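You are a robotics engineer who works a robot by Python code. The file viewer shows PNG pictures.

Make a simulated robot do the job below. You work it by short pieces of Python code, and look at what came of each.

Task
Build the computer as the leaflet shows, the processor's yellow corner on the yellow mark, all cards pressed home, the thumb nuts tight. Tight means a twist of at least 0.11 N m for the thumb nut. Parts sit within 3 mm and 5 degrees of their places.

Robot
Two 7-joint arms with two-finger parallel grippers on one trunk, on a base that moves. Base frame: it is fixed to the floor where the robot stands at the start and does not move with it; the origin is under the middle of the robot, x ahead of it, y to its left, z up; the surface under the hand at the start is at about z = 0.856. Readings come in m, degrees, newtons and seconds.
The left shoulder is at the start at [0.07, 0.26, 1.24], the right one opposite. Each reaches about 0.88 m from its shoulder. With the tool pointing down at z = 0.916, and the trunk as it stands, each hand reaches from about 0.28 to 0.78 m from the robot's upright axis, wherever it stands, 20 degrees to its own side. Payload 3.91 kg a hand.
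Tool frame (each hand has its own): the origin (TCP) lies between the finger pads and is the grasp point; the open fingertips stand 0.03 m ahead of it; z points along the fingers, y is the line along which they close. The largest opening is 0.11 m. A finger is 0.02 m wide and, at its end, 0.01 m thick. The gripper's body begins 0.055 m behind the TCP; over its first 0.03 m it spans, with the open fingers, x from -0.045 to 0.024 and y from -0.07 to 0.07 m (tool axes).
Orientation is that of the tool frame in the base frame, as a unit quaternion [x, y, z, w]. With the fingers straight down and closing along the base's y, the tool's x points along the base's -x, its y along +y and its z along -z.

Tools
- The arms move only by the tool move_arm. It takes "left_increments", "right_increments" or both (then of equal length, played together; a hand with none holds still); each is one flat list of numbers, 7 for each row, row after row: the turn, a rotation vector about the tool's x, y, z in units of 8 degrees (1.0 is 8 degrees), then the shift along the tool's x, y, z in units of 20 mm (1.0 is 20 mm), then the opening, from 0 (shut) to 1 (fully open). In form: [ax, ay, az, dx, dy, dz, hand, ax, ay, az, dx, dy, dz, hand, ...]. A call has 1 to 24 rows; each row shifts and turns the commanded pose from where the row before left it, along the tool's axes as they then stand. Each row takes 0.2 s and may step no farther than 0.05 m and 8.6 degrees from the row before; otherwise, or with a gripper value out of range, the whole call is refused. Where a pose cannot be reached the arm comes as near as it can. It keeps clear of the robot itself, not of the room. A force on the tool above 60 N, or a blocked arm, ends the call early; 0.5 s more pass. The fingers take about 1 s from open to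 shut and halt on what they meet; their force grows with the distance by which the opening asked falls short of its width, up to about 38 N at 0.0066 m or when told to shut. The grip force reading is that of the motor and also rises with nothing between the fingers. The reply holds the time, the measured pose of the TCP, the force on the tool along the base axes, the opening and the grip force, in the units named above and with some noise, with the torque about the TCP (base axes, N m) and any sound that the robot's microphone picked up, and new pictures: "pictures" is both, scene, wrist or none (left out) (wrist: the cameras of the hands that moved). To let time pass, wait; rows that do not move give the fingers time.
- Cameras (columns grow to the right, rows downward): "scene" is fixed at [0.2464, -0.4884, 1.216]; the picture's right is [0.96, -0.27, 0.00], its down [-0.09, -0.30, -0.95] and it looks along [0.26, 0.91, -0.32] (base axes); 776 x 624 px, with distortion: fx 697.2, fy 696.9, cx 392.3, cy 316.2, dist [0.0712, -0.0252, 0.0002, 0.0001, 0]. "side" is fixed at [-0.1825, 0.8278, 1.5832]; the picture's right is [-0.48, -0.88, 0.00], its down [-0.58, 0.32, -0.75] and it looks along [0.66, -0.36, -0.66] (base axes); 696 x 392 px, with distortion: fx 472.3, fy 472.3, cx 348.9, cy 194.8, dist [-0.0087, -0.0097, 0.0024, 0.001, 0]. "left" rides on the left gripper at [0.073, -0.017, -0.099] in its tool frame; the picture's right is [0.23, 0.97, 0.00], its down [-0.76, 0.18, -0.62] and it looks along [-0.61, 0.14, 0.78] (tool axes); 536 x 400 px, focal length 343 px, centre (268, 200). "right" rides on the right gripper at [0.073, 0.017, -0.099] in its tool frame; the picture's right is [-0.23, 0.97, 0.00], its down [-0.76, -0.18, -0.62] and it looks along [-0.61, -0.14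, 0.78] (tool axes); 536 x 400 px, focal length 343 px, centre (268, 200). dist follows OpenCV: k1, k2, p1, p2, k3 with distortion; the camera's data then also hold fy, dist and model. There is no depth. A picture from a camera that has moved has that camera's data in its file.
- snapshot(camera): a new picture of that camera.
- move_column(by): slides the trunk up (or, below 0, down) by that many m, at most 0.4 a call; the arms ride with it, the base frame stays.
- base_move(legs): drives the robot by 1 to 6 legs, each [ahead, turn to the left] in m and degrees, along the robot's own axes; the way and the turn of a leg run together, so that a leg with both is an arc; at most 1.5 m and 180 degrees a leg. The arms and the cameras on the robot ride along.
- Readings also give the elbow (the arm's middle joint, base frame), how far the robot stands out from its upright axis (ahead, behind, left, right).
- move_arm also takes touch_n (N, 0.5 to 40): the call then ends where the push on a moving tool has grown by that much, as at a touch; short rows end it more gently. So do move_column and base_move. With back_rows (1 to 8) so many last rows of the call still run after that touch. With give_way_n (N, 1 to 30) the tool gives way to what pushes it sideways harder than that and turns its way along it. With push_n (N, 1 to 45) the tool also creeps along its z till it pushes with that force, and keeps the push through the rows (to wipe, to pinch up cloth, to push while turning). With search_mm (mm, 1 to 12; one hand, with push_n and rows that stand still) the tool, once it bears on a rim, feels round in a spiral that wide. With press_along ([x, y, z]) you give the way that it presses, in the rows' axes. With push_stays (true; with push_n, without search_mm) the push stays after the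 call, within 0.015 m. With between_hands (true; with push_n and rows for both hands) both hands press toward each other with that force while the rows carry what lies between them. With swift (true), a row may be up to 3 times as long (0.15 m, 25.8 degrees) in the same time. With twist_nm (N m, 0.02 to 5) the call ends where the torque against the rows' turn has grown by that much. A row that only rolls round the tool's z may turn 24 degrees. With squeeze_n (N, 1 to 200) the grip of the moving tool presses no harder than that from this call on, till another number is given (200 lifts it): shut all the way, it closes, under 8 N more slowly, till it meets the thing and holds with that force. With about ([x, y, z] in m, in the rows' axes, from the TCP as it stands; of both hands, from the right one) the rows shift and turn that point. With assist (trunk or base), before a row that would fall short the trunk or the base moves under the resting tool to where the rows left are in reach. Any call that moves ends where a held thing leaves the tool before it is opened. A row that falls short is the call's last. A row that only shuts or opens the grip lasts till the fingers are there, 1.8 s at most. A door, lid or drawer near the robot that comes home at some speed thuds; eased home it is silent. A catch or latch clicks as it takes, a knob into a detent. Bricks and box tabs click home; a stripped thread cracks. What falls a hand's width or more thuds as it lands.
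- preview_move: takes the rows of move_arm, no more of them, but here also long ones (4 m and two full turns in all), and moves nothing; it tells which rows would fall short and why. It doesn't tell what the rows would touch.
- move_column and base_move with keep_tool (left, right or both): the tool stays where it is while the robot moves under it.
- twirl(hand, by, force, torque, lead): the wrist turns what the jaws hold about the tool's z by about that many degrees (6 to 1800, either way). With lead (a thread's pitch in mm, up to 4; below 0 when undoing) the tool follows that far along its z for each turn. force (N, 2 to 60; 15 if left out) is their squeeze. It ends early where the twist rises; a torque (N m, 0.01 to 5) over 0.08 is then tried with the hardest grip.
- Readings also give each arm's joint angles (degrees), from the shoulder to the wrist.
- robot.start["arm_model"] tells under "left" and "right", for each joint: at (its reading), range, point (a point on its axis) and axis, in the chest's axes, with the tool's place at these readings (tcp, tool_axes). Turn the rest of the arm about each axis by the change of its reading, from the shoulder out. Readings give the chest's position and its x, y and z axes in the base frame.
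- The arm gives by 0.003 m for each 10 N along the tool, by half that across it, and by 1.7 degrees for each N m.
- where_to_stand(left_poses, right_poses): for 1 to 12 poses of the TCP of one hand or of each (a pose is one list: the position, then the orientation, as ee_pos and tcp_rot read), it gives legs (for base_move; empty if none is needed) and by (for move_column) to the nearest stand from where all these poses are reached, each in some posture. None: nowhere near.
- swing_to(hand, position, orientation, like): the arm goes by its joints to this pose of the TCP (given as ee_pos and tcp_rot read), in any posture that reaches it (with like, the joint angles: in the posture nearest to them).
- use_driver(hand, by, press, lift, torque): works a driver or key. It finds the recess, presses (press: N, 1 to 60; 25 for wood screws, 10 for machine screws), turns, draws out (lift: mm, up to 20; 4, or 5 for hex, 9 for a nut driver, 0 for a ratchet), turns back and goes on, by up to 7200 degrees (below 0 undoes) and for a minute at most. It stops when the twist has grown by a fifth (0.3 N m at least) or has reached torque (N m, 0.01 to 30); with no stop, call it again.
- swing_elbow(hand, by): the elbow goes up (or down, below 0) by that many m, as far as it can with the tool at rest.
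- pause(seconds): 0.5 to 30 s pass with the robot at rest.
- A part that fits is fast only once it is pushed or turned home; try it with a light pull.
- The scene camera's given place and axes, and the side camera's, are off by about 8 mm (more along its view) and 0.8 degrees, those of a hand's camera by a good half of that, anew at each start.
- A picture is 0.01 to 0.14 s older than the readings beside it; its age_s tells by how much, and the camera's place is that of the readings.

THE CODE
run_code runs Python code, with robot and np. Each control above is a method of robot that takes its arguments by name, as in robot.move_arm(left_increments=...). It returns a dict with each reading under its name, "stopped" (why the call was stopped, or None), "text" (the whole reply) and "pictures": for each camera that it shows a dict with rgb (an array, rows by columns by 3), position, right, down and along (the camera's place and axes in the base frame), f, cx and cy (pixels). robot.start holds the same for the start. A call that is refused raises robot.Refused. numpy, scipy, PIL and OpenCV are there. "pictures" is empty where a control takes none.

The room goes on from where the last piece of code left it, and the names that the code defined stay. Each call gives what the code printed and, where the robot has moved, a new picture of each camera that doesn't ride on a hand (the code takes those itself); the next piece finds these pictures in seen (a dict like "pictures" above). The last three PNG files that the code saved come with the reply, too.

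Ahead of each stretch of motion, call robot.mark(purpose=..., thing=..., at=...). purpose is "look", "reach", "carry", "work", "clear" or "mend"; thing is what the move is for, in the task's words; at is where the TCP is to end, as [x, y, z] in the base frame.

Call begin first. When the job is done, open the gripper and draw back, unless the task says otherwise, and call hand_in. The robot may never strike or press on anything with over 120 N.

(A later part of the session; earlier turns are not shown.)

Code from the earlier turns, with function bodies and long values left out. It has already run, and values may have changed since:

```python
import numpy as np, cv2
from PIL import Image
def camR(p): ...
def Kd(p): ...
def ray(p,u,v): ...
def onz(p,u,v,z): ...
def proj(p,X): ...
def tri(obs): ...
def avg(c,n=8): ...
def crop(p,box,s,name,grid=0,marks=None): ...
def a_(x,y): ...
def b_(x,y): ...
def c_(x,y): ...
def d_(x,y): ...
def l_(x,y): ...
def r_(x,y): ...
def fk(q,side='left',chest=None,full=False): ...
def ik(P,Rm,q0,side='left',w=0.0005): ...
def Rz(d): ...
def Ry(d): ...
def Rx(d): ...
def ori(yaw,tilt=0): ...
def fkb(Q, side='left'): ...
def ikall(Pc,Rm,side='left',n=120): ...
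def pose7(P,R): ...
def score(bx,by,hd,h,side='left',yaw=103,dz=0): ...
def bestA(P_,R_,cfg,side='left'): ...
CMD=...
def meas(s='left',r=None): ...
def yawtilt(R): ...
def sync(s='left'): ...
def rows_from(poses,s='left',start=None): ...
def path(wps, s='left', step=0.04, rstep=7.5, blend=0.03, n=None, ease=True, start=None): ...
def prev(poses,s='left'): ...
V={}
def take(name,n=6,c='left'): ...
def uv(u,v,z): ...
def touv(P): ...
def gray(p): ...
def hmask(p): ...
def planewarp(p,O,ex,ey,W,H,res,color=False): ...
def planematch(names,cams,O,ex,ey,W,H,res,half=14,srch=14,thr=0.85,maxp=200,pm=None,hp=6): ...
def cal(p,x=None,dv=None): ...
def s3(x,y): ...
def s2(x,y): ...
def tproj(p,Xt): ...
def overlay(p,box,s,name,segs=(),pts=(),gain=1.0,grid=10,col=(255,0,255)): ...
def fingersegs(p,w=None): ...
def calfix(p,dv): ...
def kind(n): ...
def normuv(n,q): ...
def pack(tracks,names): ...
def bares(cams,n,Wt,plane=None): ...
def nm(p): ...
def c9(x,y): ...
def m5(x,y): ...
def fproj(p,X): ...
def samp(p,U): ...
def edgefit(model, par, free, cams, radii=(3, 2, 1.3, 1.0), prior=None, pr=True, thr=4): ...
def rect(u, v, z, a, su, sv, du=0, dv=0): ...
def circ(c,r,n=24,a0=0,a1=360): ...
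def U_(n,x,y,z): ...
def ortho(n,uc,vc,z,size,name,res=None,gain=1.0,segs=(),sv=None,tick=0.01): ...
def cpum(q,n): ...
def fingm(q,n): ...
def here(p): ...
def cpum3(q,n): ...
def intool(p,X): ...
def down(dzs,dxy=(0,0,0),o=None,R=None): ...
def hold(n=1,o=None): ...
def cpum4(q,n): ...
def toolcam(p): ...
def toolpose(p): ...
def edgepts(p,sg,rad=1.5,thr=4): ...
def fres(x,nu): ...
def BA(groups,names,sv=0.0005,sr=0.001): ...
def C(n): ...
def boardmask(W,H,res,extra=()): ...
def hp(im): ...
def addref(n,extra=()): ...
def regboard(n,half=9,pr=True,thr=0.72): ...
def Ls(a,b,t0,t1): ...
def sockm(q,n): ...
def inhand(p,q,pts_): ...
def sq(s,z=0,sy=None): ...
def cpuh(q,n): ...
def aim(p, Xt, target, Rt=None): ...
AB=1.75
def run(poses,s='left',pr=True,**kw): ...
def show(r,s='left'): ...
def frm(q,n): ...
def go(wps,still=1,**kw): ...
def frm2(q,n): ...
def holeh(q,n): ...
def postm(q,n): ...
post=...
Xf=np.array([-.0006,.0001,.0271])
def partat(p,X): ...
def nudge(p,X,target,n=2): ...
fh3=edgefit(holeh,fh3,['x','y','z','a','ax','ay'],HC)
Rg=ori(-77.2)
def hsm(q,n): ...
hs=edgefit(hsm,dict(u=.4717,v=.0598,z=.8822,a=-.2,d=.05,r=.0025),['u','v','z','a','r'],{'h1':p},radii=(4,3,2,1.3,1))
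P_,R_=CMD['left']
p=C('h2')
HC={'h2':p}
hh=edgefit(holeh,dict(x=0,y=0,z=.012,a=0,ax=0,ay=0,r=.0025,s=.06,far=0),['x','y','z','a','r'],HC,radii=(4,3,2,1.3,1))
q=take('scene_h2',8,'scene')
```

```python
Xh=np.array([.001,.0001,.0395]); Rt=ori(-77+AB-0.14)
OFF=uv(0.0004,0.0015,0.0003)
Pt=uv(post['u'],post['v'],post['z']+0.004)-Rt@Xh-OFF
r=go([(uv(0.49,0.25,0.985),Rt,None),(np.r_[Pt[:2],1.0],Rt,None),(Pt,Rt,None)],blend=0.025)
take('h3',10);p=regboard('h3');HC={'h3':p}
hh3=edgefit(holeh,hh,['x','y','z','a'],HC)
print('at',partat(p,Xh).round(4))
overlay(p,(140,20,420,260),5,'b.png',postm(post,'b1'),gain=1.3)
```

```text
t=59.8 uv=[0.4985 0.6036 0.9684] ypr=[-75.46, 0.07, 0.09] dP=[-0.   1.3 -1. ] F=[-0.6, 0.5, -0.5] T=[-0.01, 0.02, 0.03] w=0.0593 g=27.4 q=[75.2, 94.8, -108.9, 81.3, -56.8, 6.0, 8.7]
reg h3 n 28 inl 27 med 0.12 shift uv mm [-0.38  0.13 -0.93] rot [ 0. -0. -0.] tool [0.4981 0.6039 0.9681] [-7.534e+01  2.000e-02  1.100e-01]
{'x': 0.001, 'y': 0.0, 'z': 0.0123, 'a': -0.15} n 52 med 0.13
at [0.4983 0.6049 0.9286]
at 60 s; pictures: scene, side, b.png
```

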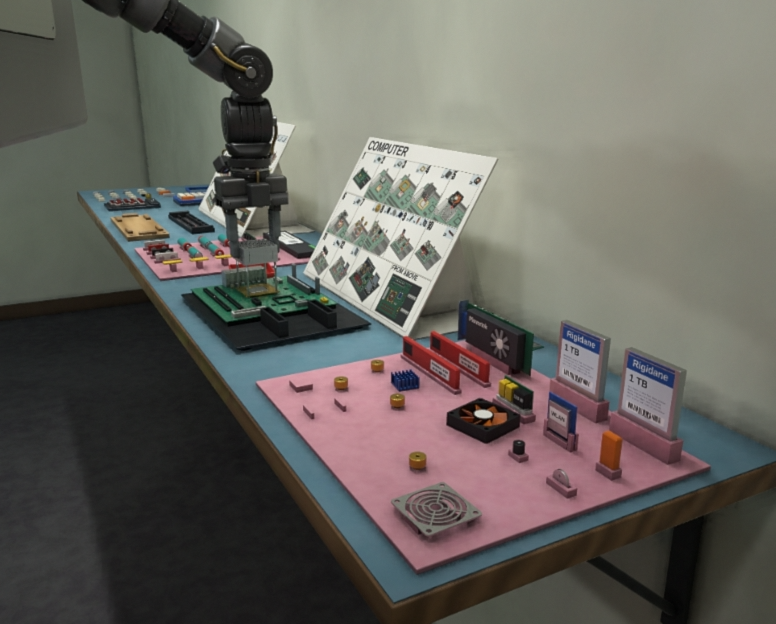

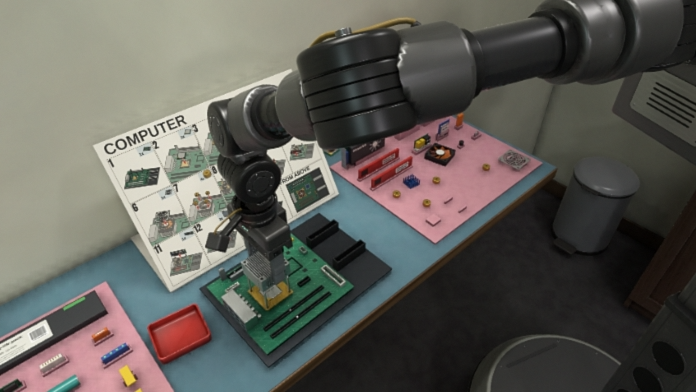

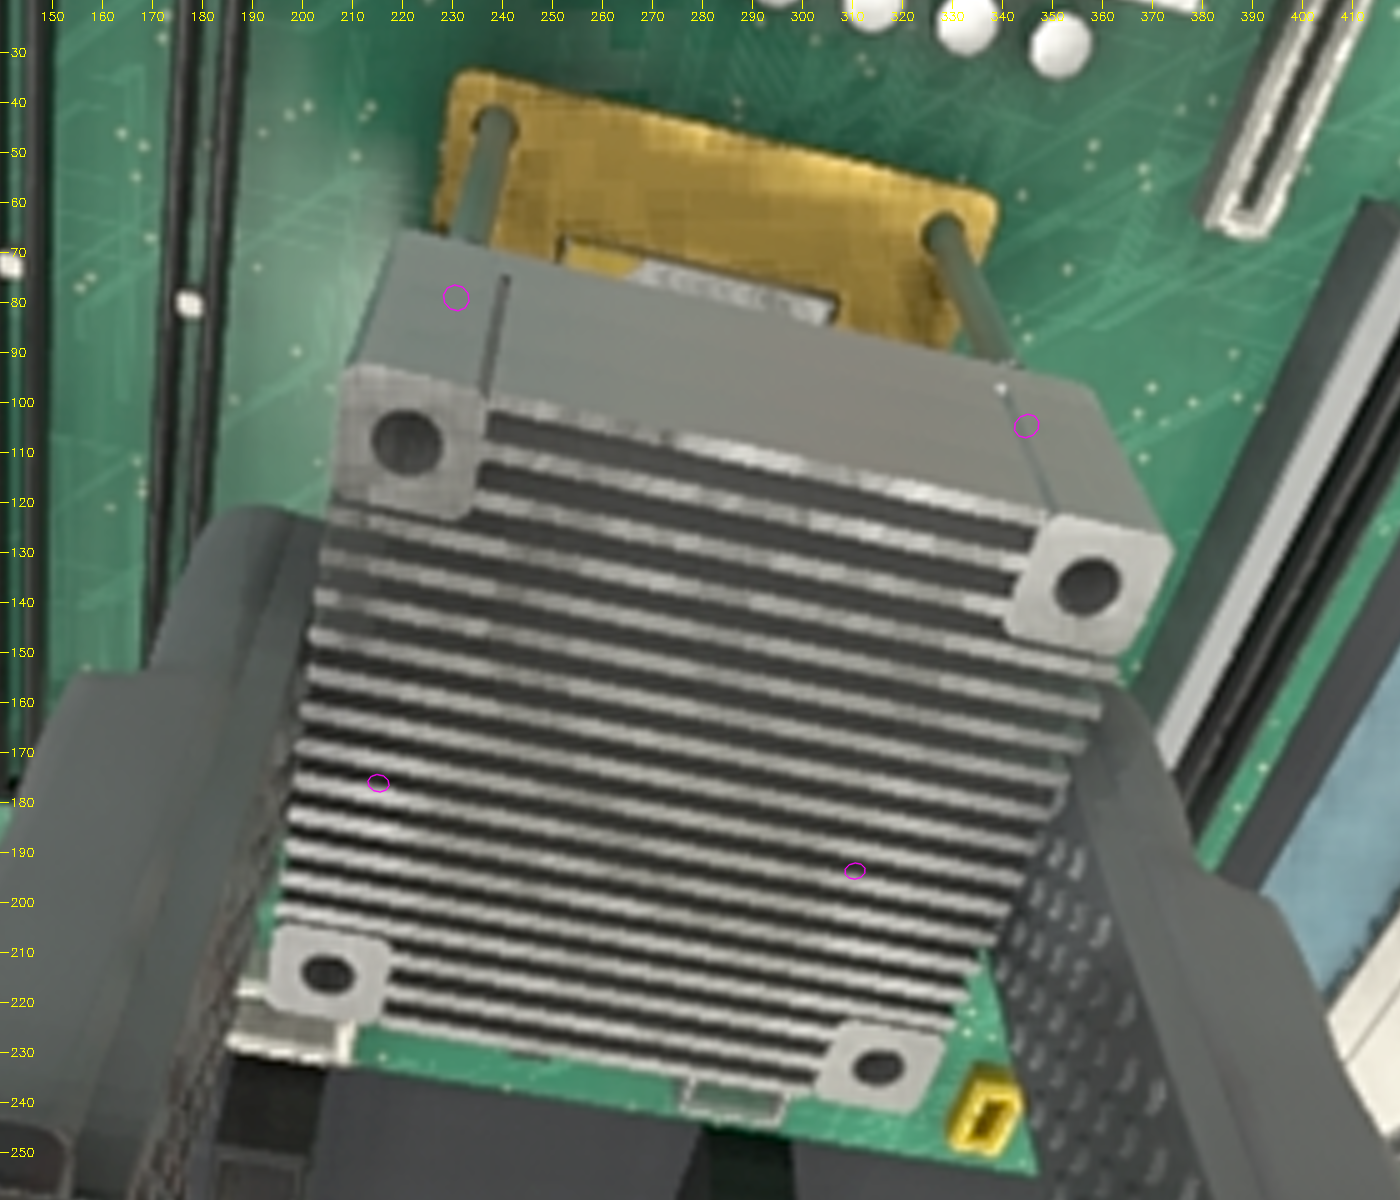

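```python
r=run(down([0.001,0.0015,0.0015,0.002,0.003]+[0.005]*8+[0.002]+[0.001]*6,dxy=uv(0.0007,0,0)),touch_n=5)
take('h4',10);p=regboard('h4');HC={'h4':p}
hh3=edgefit(holeh,hh,['x','y','z','a','ax','ay'],HC)
print('at',partat(p,Xh).round(4))
overlay(p,(140,20,420,280),5,'b.png',[],gain=1.3)
```

```text
t=61.8 uv=[0.4993 0.6043 0.9563] ypr=[-75.46, -0.07, -0.09] dP=[0.1 1.9 0. ] F=[-0.7, -0.7, -1.2] T=[-0.07, 0.06, -0.06] w=0.0593 g=28.0 q=[73.6, 93.5, -110.2, 80.0, -54.1, 7.0, 9.1]
   > stopped in row 8 (left hand): the force on the tool changed by as much as was asked; the commanded pose now lies on the row's line, as far along as the tool got
reg h4 n 42 inl 41 med 0.16 shift uv mm [ 0.17  0.46 -0.82] rot [-0.01  0.02  0.01] tool [0.4995 0.6044 0.9558] [-75.42  -0.08  -0.1 ]
{'x': 0.001, 'y': 0.0, 'z': 0.0122, 'a': -0.16, 'ax': -0.06, 'ay': 0.08} n 54 med 0.12
at [0.4995 0.6054 0.9163]
at 62 s; pictures: scene, side, b.png
```

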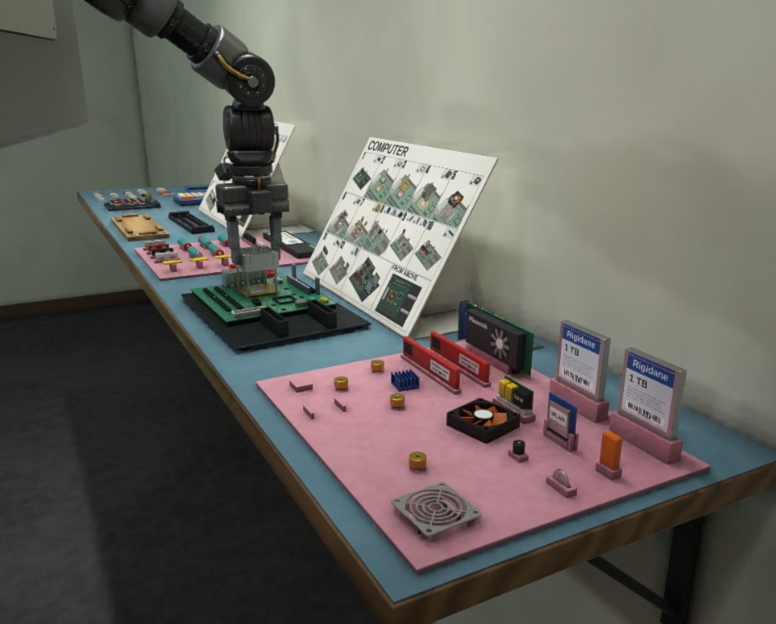

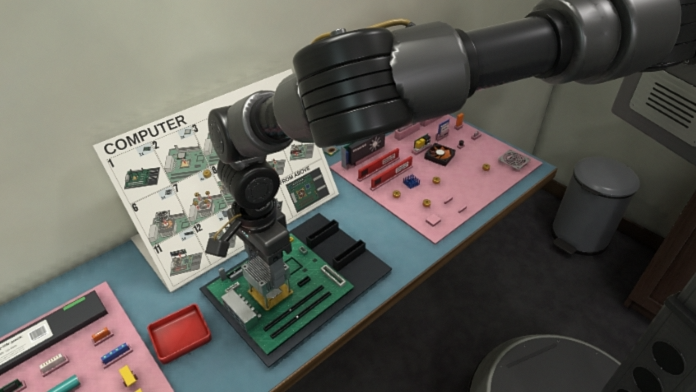

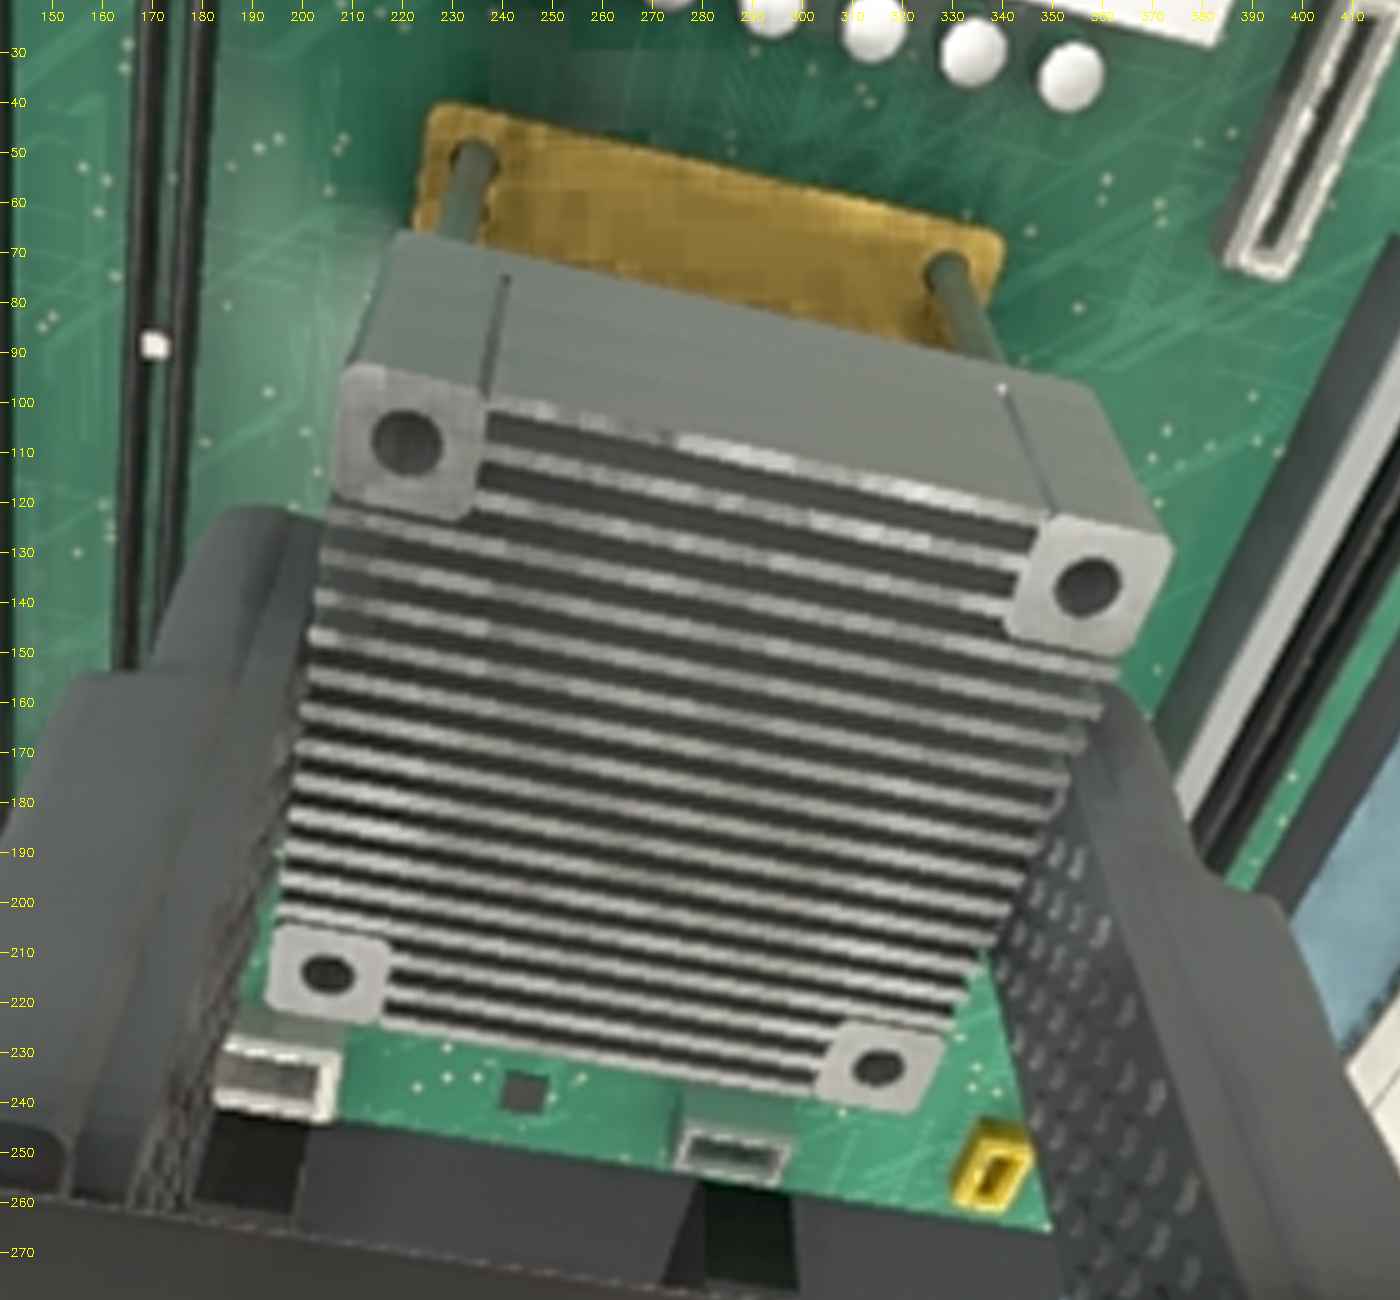

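```python
r=run(down([-0.0003,0.001,0.002]+[0.005]*7+[0.002]+[0.001]*6,dxy=uv(-0.0005,-0.0005,0)),touch_n=5)
take('h5',10);p=regboard('h5');HC={'h5':p}
hh3=edgefit(holeh,hh,['x','y','z','a','ax','ay'],HC)
print('at',partat(p,Xh).round(4))
overlay(p,(140,20,420,280),5,'b.png',[],gain=1.3)
```

```text
t=65.6 uv=[0.5002 0.603  0.9145] ypr=[-75.46, 0.07, 0.09] dP=[1.5 1.2 0. ] F=[-0.5, 0.2, -0.9] T=[0.03, 0.04, -0.02] w=0.0593 g=28.5 q=[67.9, 89.1, -114.9, 76.8, -43.7, 9.3, 12.4]
   > stopped in row 16 (left hand): the force on the tool changed by as much as was asked; the commanded pose now lies on the row's line, as far along as the tool got
reg h5 n 57 inl 49 med 0.26 shift uv mm [-1.23  0.1  -0.2 ] rot [-0.01  0.04  0.01] tool [0.4993 0.6031 0.9149] [-7.537e+01  2.000e-02  1.000e-02]
{'x': 0.0012, 'y': 0.0, 'z': 0.0122, 'a': -0.11, 'ax': -0.06, 'ay': 0.06} n 46 med 0.12
at [0.4993 0.6041 0.8754]
at 66 s; pictures: scene, side, b.png
```

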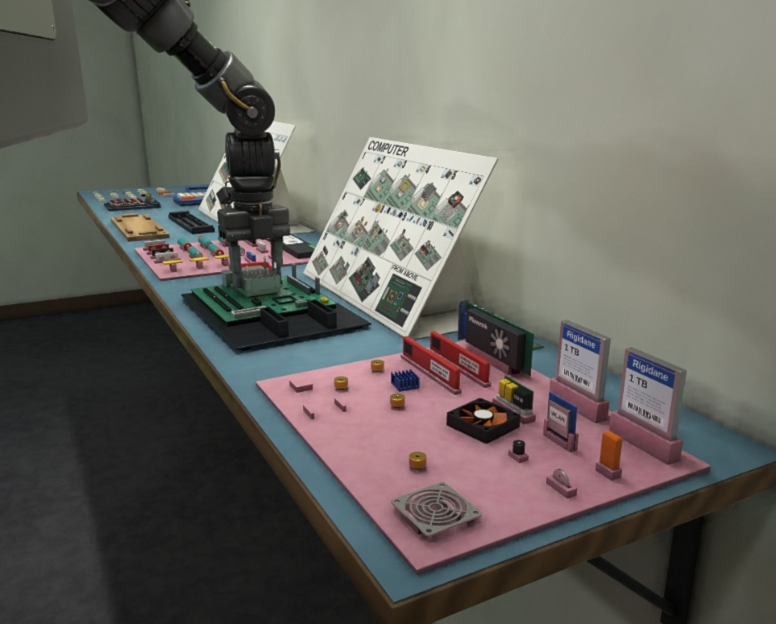

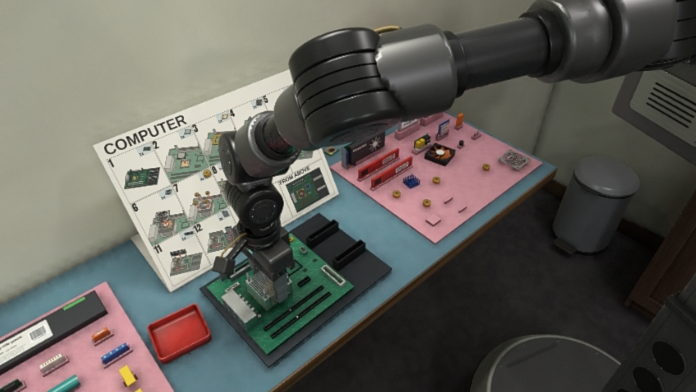

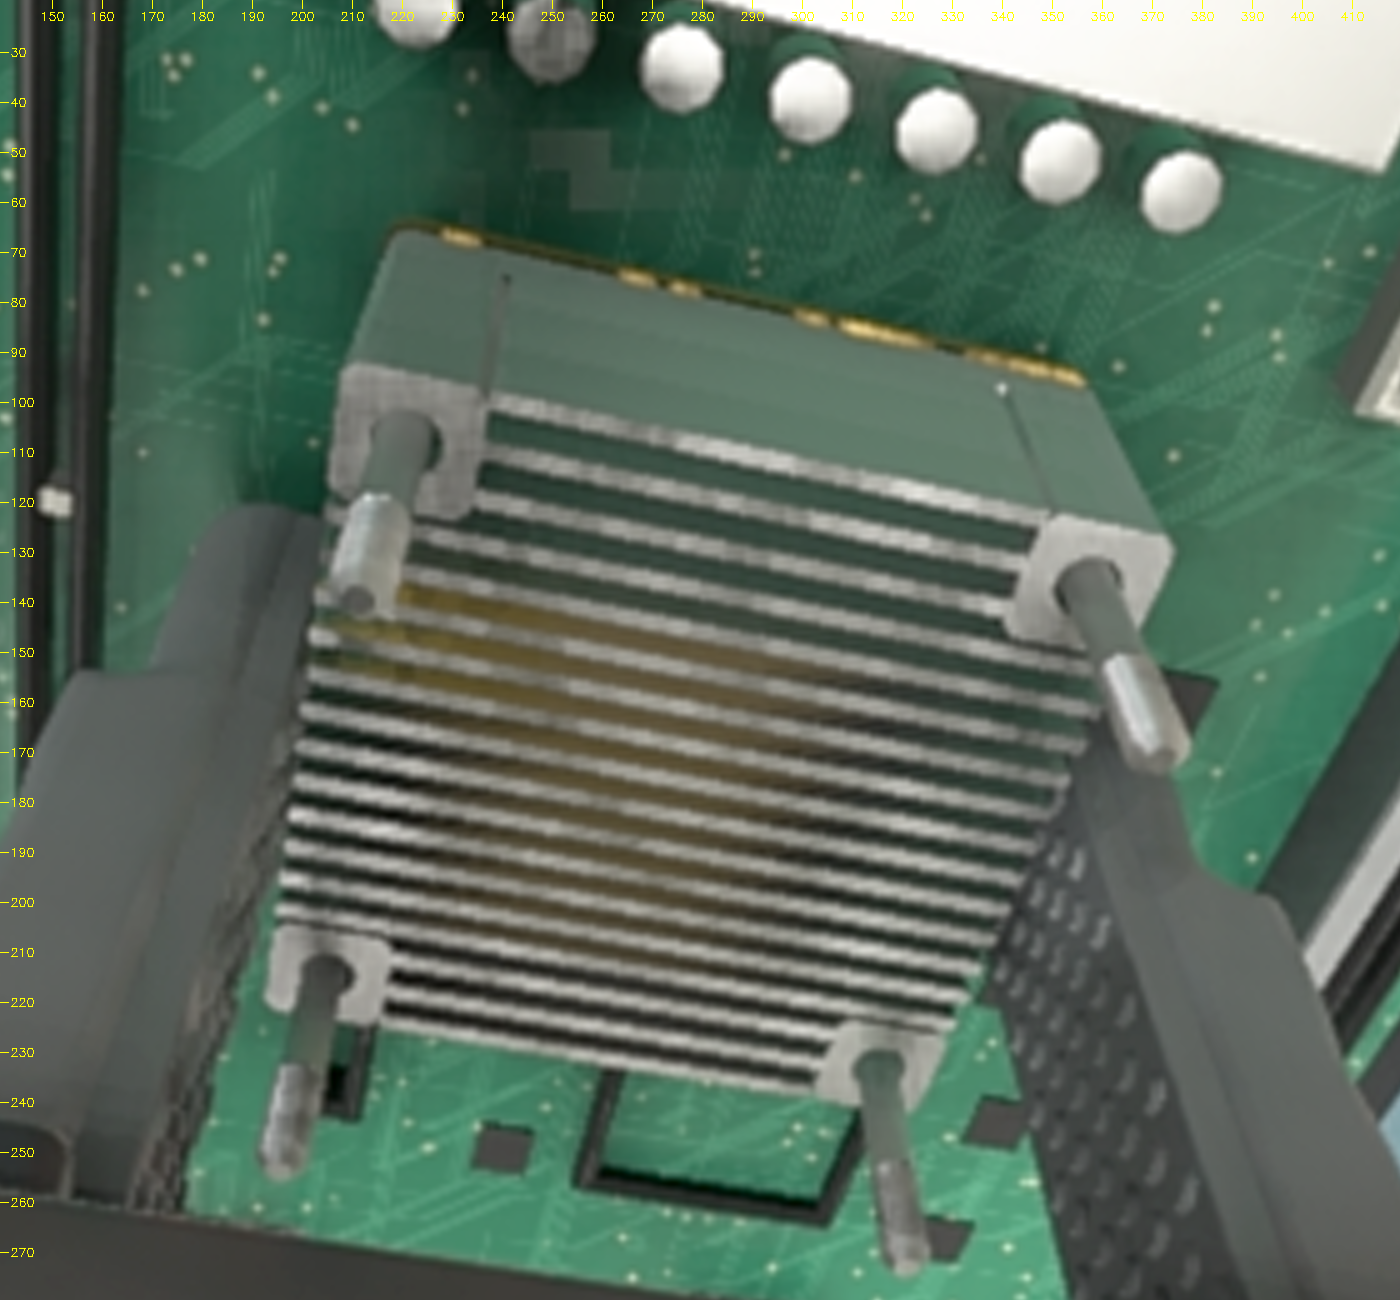

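```python
robot.mark(purpose="clear",thing="heat sink",at=uv(0.499,0.603,0.972).tolist())
r=run(hold(1,0.655),pr=False)
P_,R_=CMD['left']
r=go([(np.r_[P_[:2],0.972],None,None)],still=0,step=0.035)
p=C('h1')
def h38(x,y): return np.array([100+(x-1.4)/3.8,30+(y-1.4)/3.8])
print([U_('h1',*h38(*q),0.869) for q in [(1118,517),(1467,508),(1358,762)]])
def fanm(q,n):
    cs=rect(q['u'],q['v'],q['z'],q['a'],q['d'],q['d'])[:4]
    return [circ(c,q['r'],12) for c in cs[1:]]
a=ortho('h1',0.58,0.035,0.869,0.14,None,res=0.0002,gain=1.5);b=ortho('R0',0.58,0.035,0.869,0.14,None,res=0.0002,gain=1.5) if 0 else None
V['R0'].pop('r',None)
b=ortho('R0',0.58,0.035,0.869,0.14,None,res=0.0002,gain=1.5)
Image.fromarray(np.hstack([a,b])).save('a.png')
ortho('high',0.60,0.05,0.869,0.2,'b.png',res=0.0002,gain=1.5);
```

```text
t=67.2 uv=[0.4982 0.6029 0.9732] ypr=[-75.46, 0.09, -0.07] dP=[-0.5  1.   1.2] F=[0.2, -0.3, 0.0] T=[-0.01, -0.01, -0.02] w=0.0722 g=0.0 q=[73.0, 95.2, -105.8, 81.9, -57.7, 5.8, 8.7]
[array([0.5418, 0.0529, 0.869 ]), array([0.5903, 0.0656, 0.869 ]), array([0.6031, 0.0166, 0.869 ])]
at 67 s; pictures: scene, side, a.png, b.png
```

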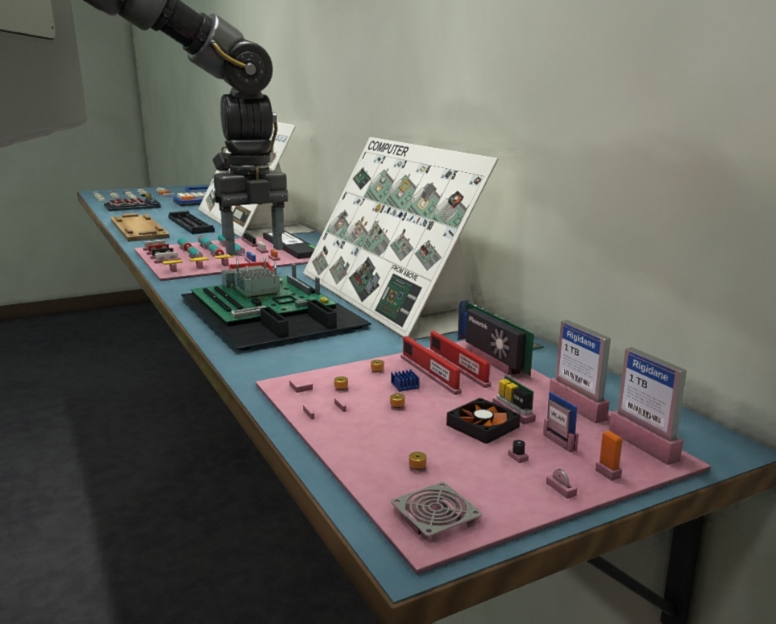

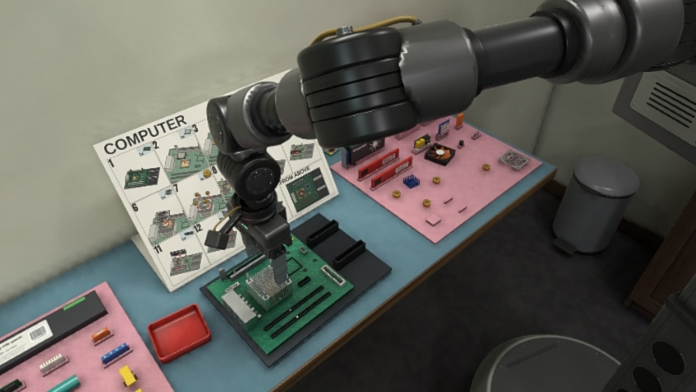

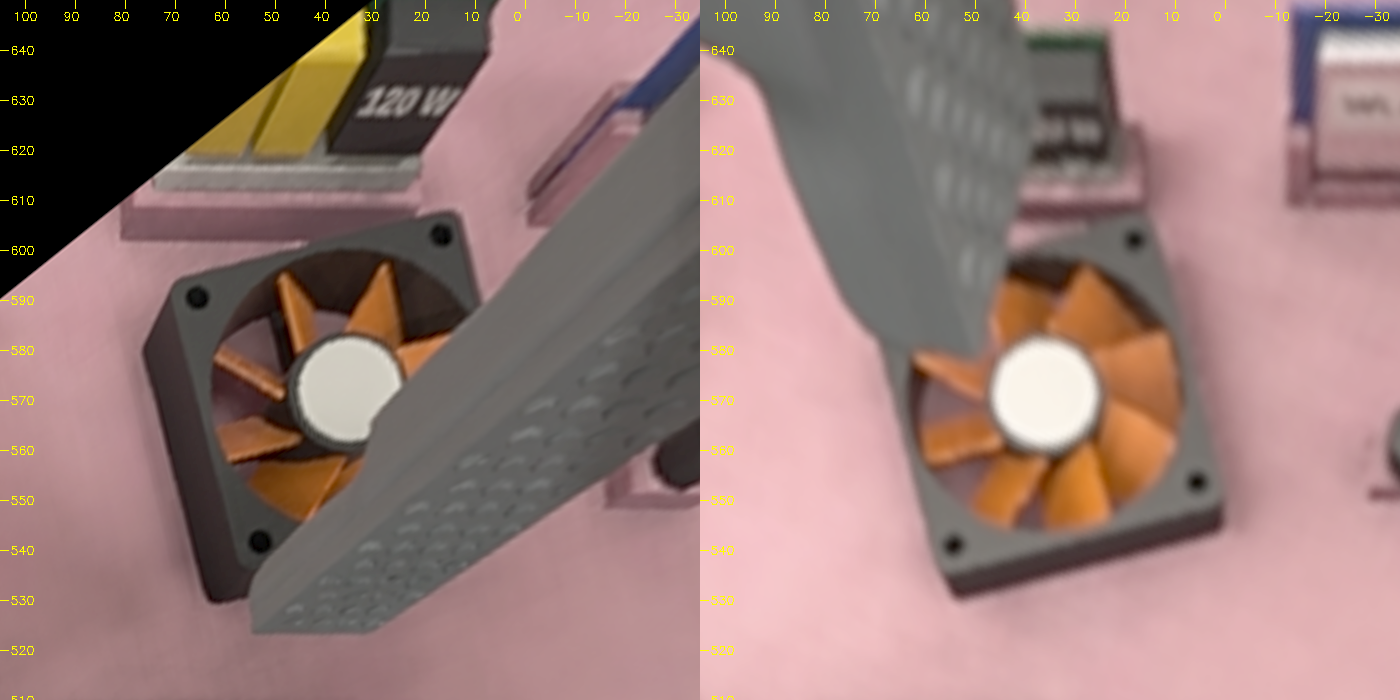

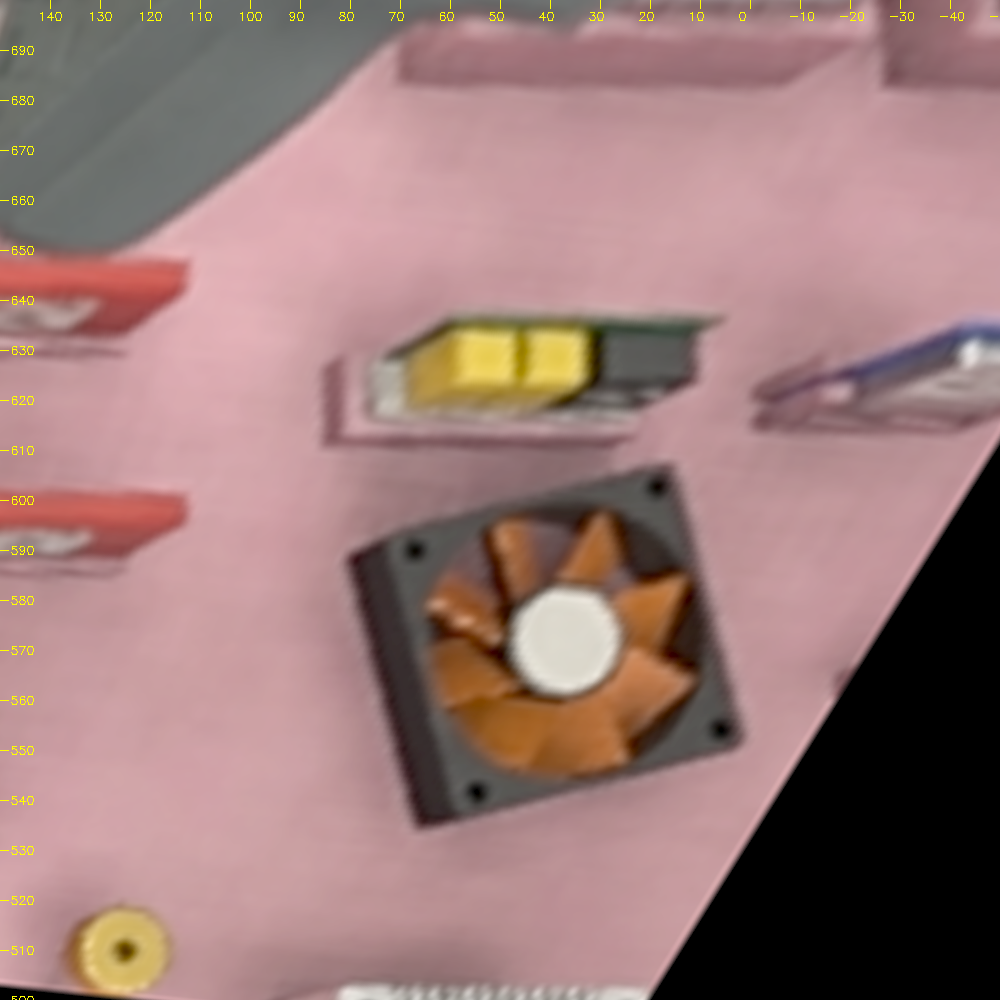

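```python
robot.mark(purpose="reach",thing="fan",at=uv(0.5722,0.0355,0.889).tolist())
Rg=ori(-152.5)
wp=[(uv(0.51,0.33,0.985),ori(-112),0.66),(uv(0.5722,0.0355,0.975),Rg,0.66),(uv(0.5722,0.0355,0.92),Rg,0.66)]
prev(path(wp,step=0.045))
r=go(wp)
p=take('n1',10);here(p);p=C('n1')
fan=edgefit(hsm,dict(u=.5722,v=.0355,z=.870,a=14.5,d=.05,r=.0025),['u','v','z','a','r'],{'n1':p},radii=(4,3,2,1.3,1),thr=2)
print(intool(p,uv(fan['u'],fan['v'],fan['z'])))
overlay(p,(100,0,500,280),3.8,'a.png',hsm(fan,'n1'),gain=1.5)
```

```text
every row is in reach
t=71.0 uv=[0.5723 0.0343 0.9232] ypr=[-152.59, 0.14, -0.08] dP=[ 0.1 -1.2  3.2] F=[0.5, -0.7, -0.5] T=[0.02, -0.05, 0.01] w=0.0722 g=0.1 q=[78.7, 27.6, -109.8, 92.4, -65.4, -11.1, 7.6]
tool uv [0.5732 0.0353 0.9231] [-1.5259e+02  1.0000e-01 -1.0000e-01] err vs cmd (uv mm) [ 1.  -0.2  3.1]
{'u': 0.5723, 'v': 0.0358, 'z': 0.8704, 'a': 14.42, 'r': 0.0024} n 53 med 0.12
[-0.8  -0.68 52.68]
at 71 s; pictures: scene, side, a.png
```

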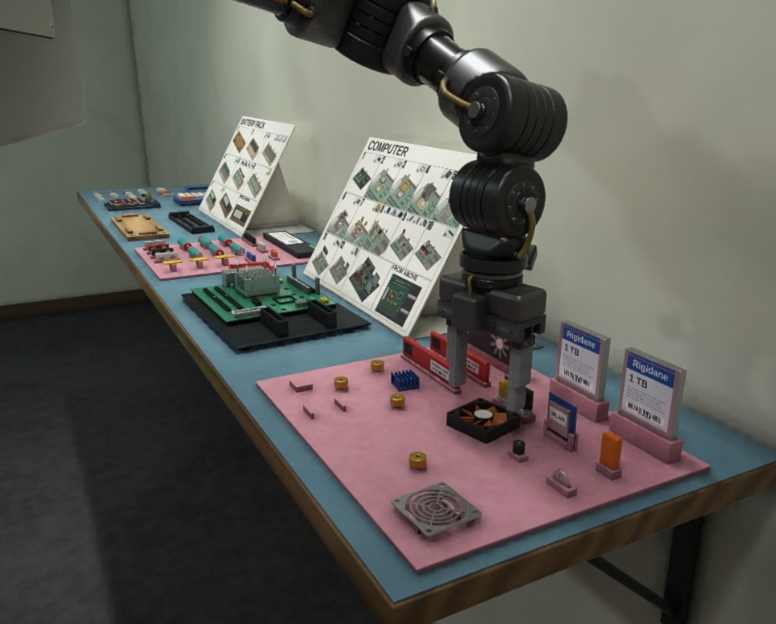

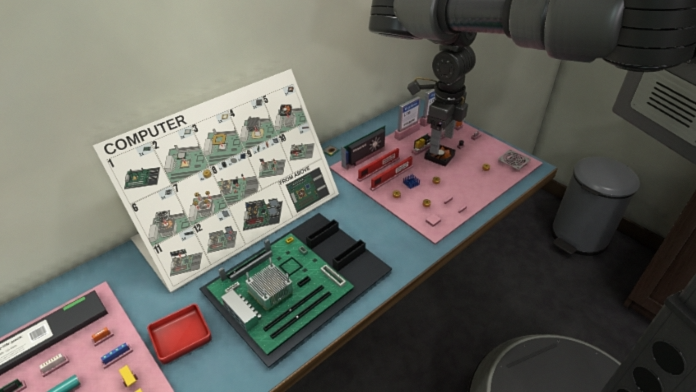

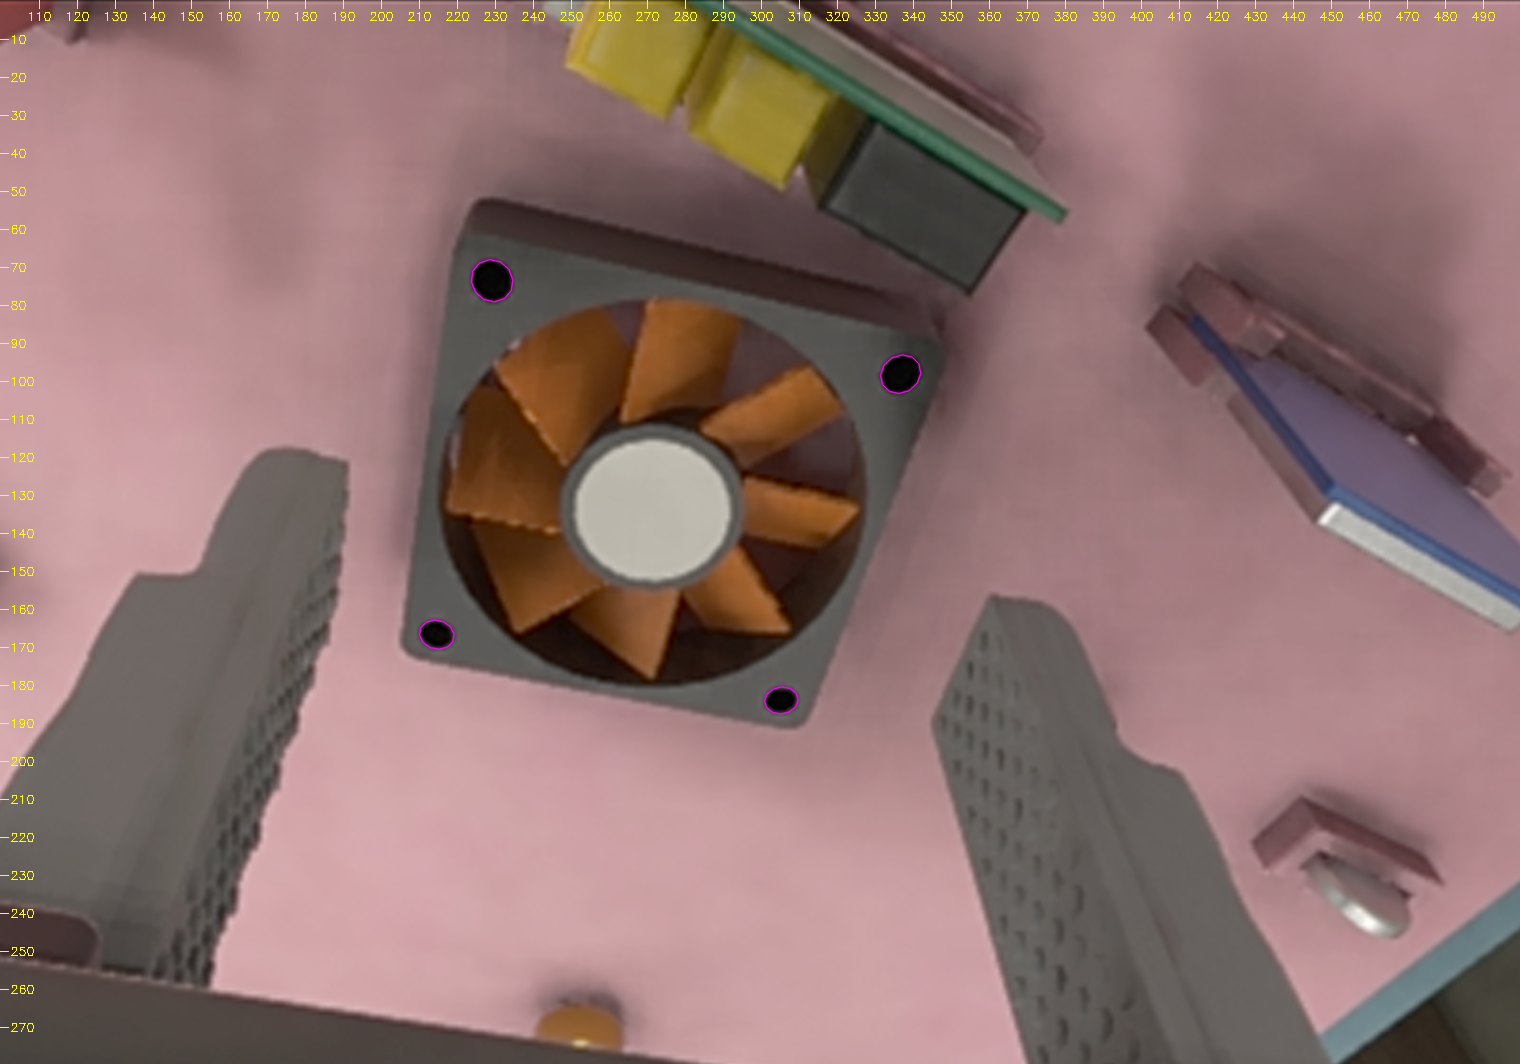

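```python
P_,R_=CMD['left']
r=go([(P_+uv(-0.0006,0.0005,-0.0325),None,None)],still=0,step=0.018)
r=run(hold(1,0.0),squeeze_n=25)
robot.mark(purpose="carry",thing="fan",at=uv(0.499,0.605,0.937).tolist())
r=run(down([-0.004,-0.012,-0.02,-0.02,0]))
p=take('n2',10);here(p);p=C('n2');HC={'n2':p}
nh=edgefit(holeh,dict(x=0,y=0,z=.02,a=0,ax=0,ay=0,r=.0024,s=.06,far=0),['x','y','z','a','r'],HC,radii=(4,3,2,1.3,1),thr=2)
nh2=edgefit(holeh,nh,['x','y','z','a','r','ax','ay'],HC,thr=2)
overlay(p,(150,60,410,280),5.5,'a.png',holeh(nh,'n2'),gain=1.5)
```

```text
t=72.2 uv=[0.5708 0.0356 0.8887] ypr=[-152.59, 0.14, -0.08] dP=[-0.8 -0.4  1.2] F=[0.5, 0.6, 0.2] T=[0.0, 0.04, 0.02] w=0.0722 g=0.1 q=[75.1, 26.4, -110.7, 88.2, -62.3, -12.5, 4.6]
t=73.2 uv=[0.5702 0.036  0.8898] ypr=[-152.59, 0.14, -0.08] dP=[-1.4 -0.   2.3] F=[0.2, -0.3, 0.1] T=[0.01, -0.01, -0.03] w=0.059 g=22.2 q=[75.2, 26.4, -110.7, 88.1, -62.3, -12.5, 4.6]
t=74.4 uv=[0.5716 0.0347 0.9447] ypr=[-152.59, 0.14, -0.08] dP=[-0.  -1.3  1.2] F=[-0.3, 0.0, -0.3] T=[-0.01, -0.04, 0.01] w=0.059 g=22.4 q=[80.4, 28.4, -108.0, 95.2, -68.4, -10.4, 9.5]
tool uv [0.5718 0.0357 0.9447] [-1.5258e+02  1.1000e-01 -1.3000e-01] err vs cmd (uv mm) [ 0.2 -0.3  1.2]
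{'x': 0.0008, 'y': 0.0, 'z': 0.0193, 'a': -0.02, 'r': 0.0025} n 53 med 0.14
{'x': 0.0008, 'y': 0.0, 'z': 0.0193, 'a': -0.04, 'r': 0.0025, 'ax': -0.12, 'ay': -0.02} n 55 med 0.17
at 74 s; pictures: scene, side, a.png
```

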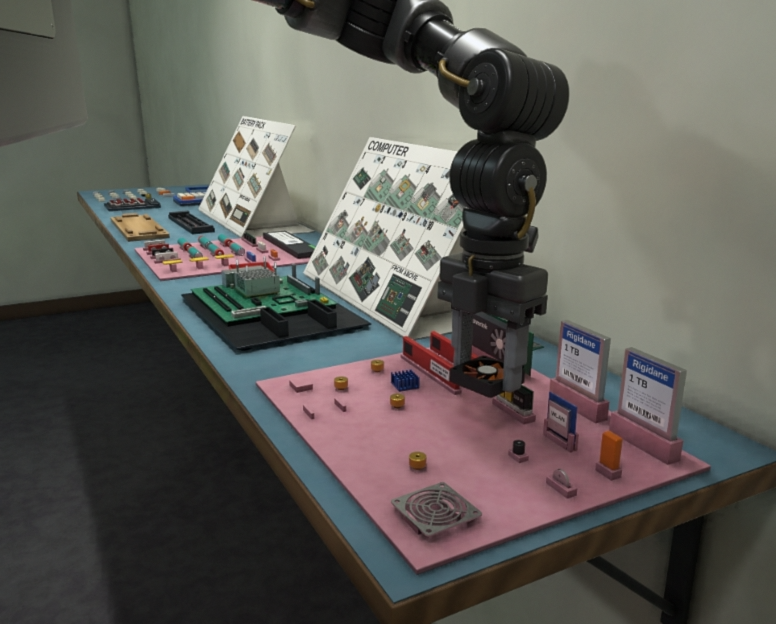

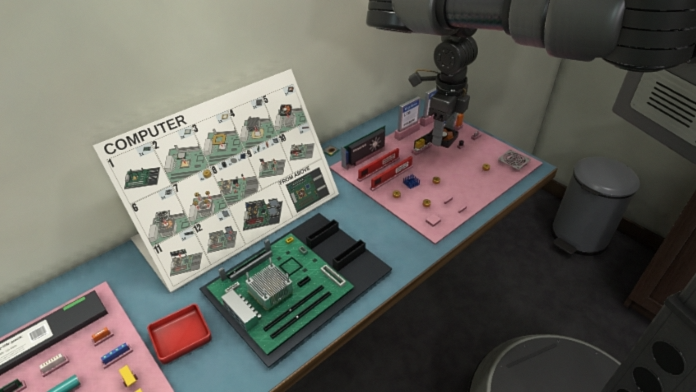

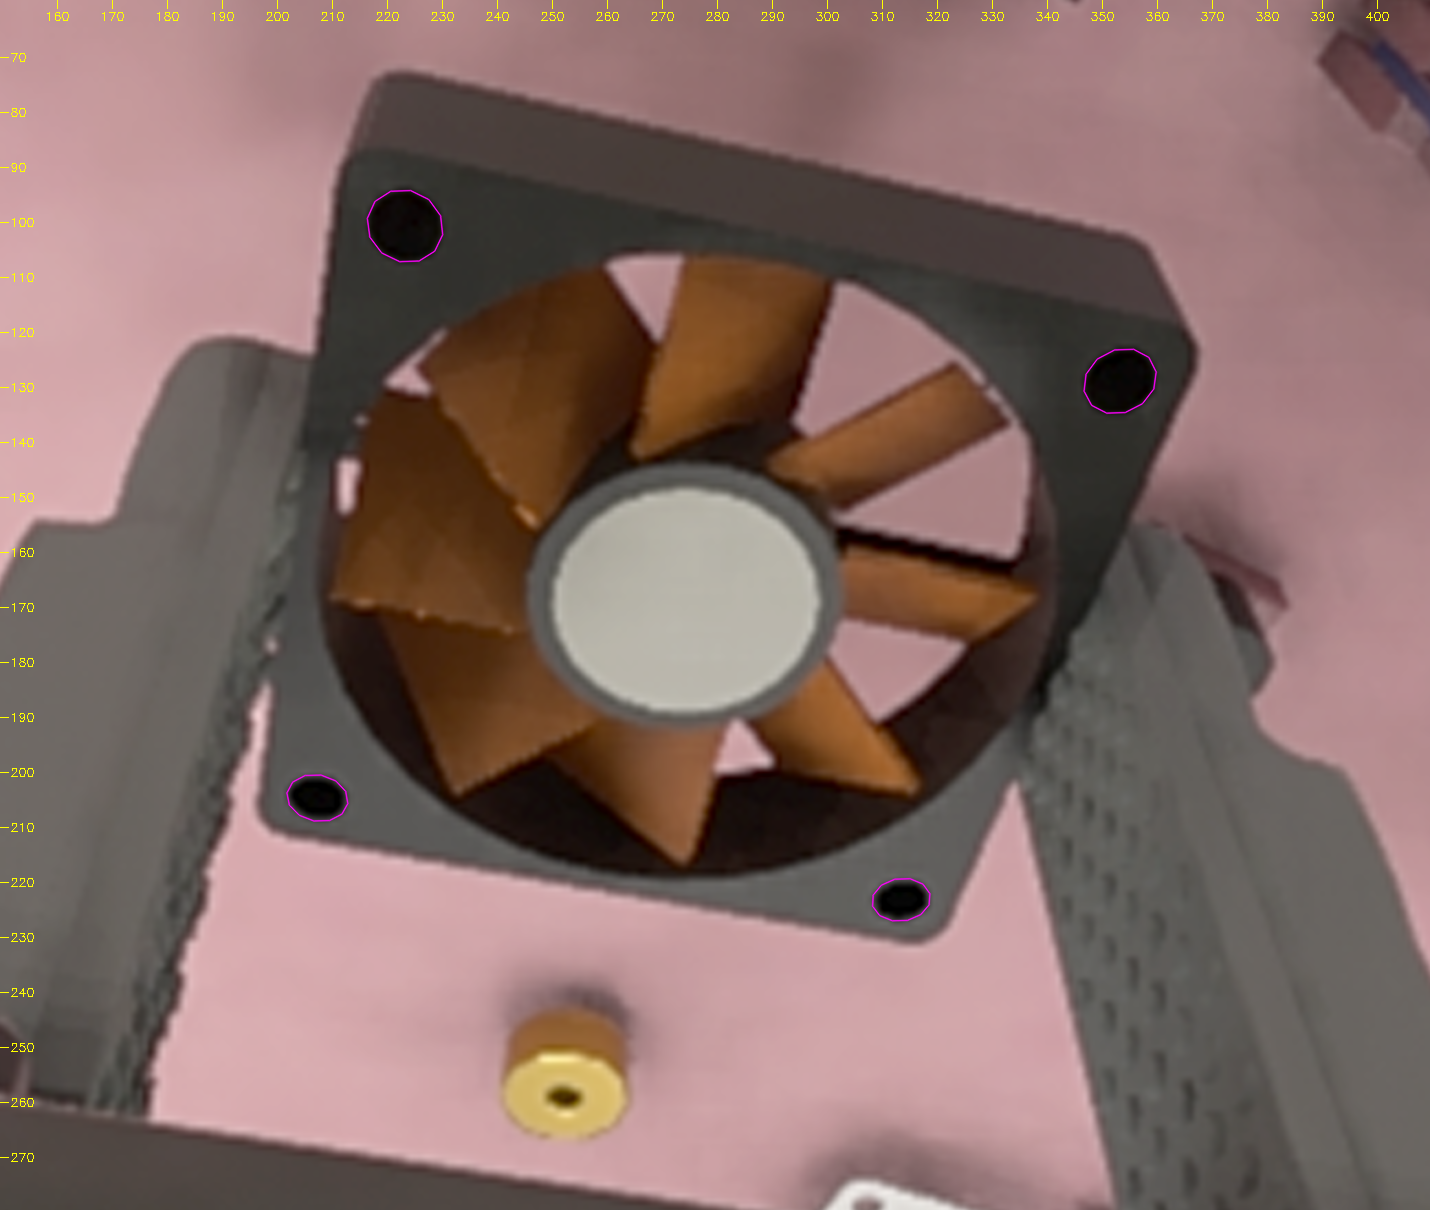

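```python
CMD['left']=(CMD['left'][0]+[0,0,0.001],CMD['left'][1])
Xn=np.array([.0008,0,.0343]); Rt=ori(-167+AB)
OFF=uv(0.0,0.0013,0.0)
Pt=uv(post['u'],post['v'],post['z']+0.004)-Rt@Xn-OFF
r=go([(uv(0.53,0.18,0.985),ori(-157),None),(np.r_[Pt[:2],0.998],Rt,None),(Pt,Rt,None)],blend=0.025)
take('n3',10);p=regboard('n3');HC={'n3':p}
nh3=edgefit(holeh,nh,['x','y','z','a'],HC,thr=2)
print('at',partat(p,Xn).round(4))
overlay(p,(140,20,420,260),5,'b.png',postm(post,'b1'),gain=1.3)
```

```text
t=78.1 uv=[0.4986 0.6036 0.963 ] ypr=[-165.41, 0.0, 0.0] dP=[ 0.4  0.1 -1.5] F=[-0.3, 1.4, -0.6] T=[0.03, 0.0, 0.01] w=0.059 g=22.5 q=[77.2, 94.8, -110.6, 81.1, -57.1, 5.8, -81.3]
reg n3 n 150 inl 124 med 0.21 shift uv mm [0.06 0.08 0.12] rot [-0.    0.03 -0.  ] tool [0.4985 0.6043 0.963 ] [-1.6527e+02 -1.0000e-02 -1.0000e-01]
{'x': 0.0007, 'y': 0.0001, 'z': 0.0194, 'a': -0.03} n 52 med 0.13
at [0.4993 0.6044 0.9287]
at 78 s; pictures: scene, side, b.png
```

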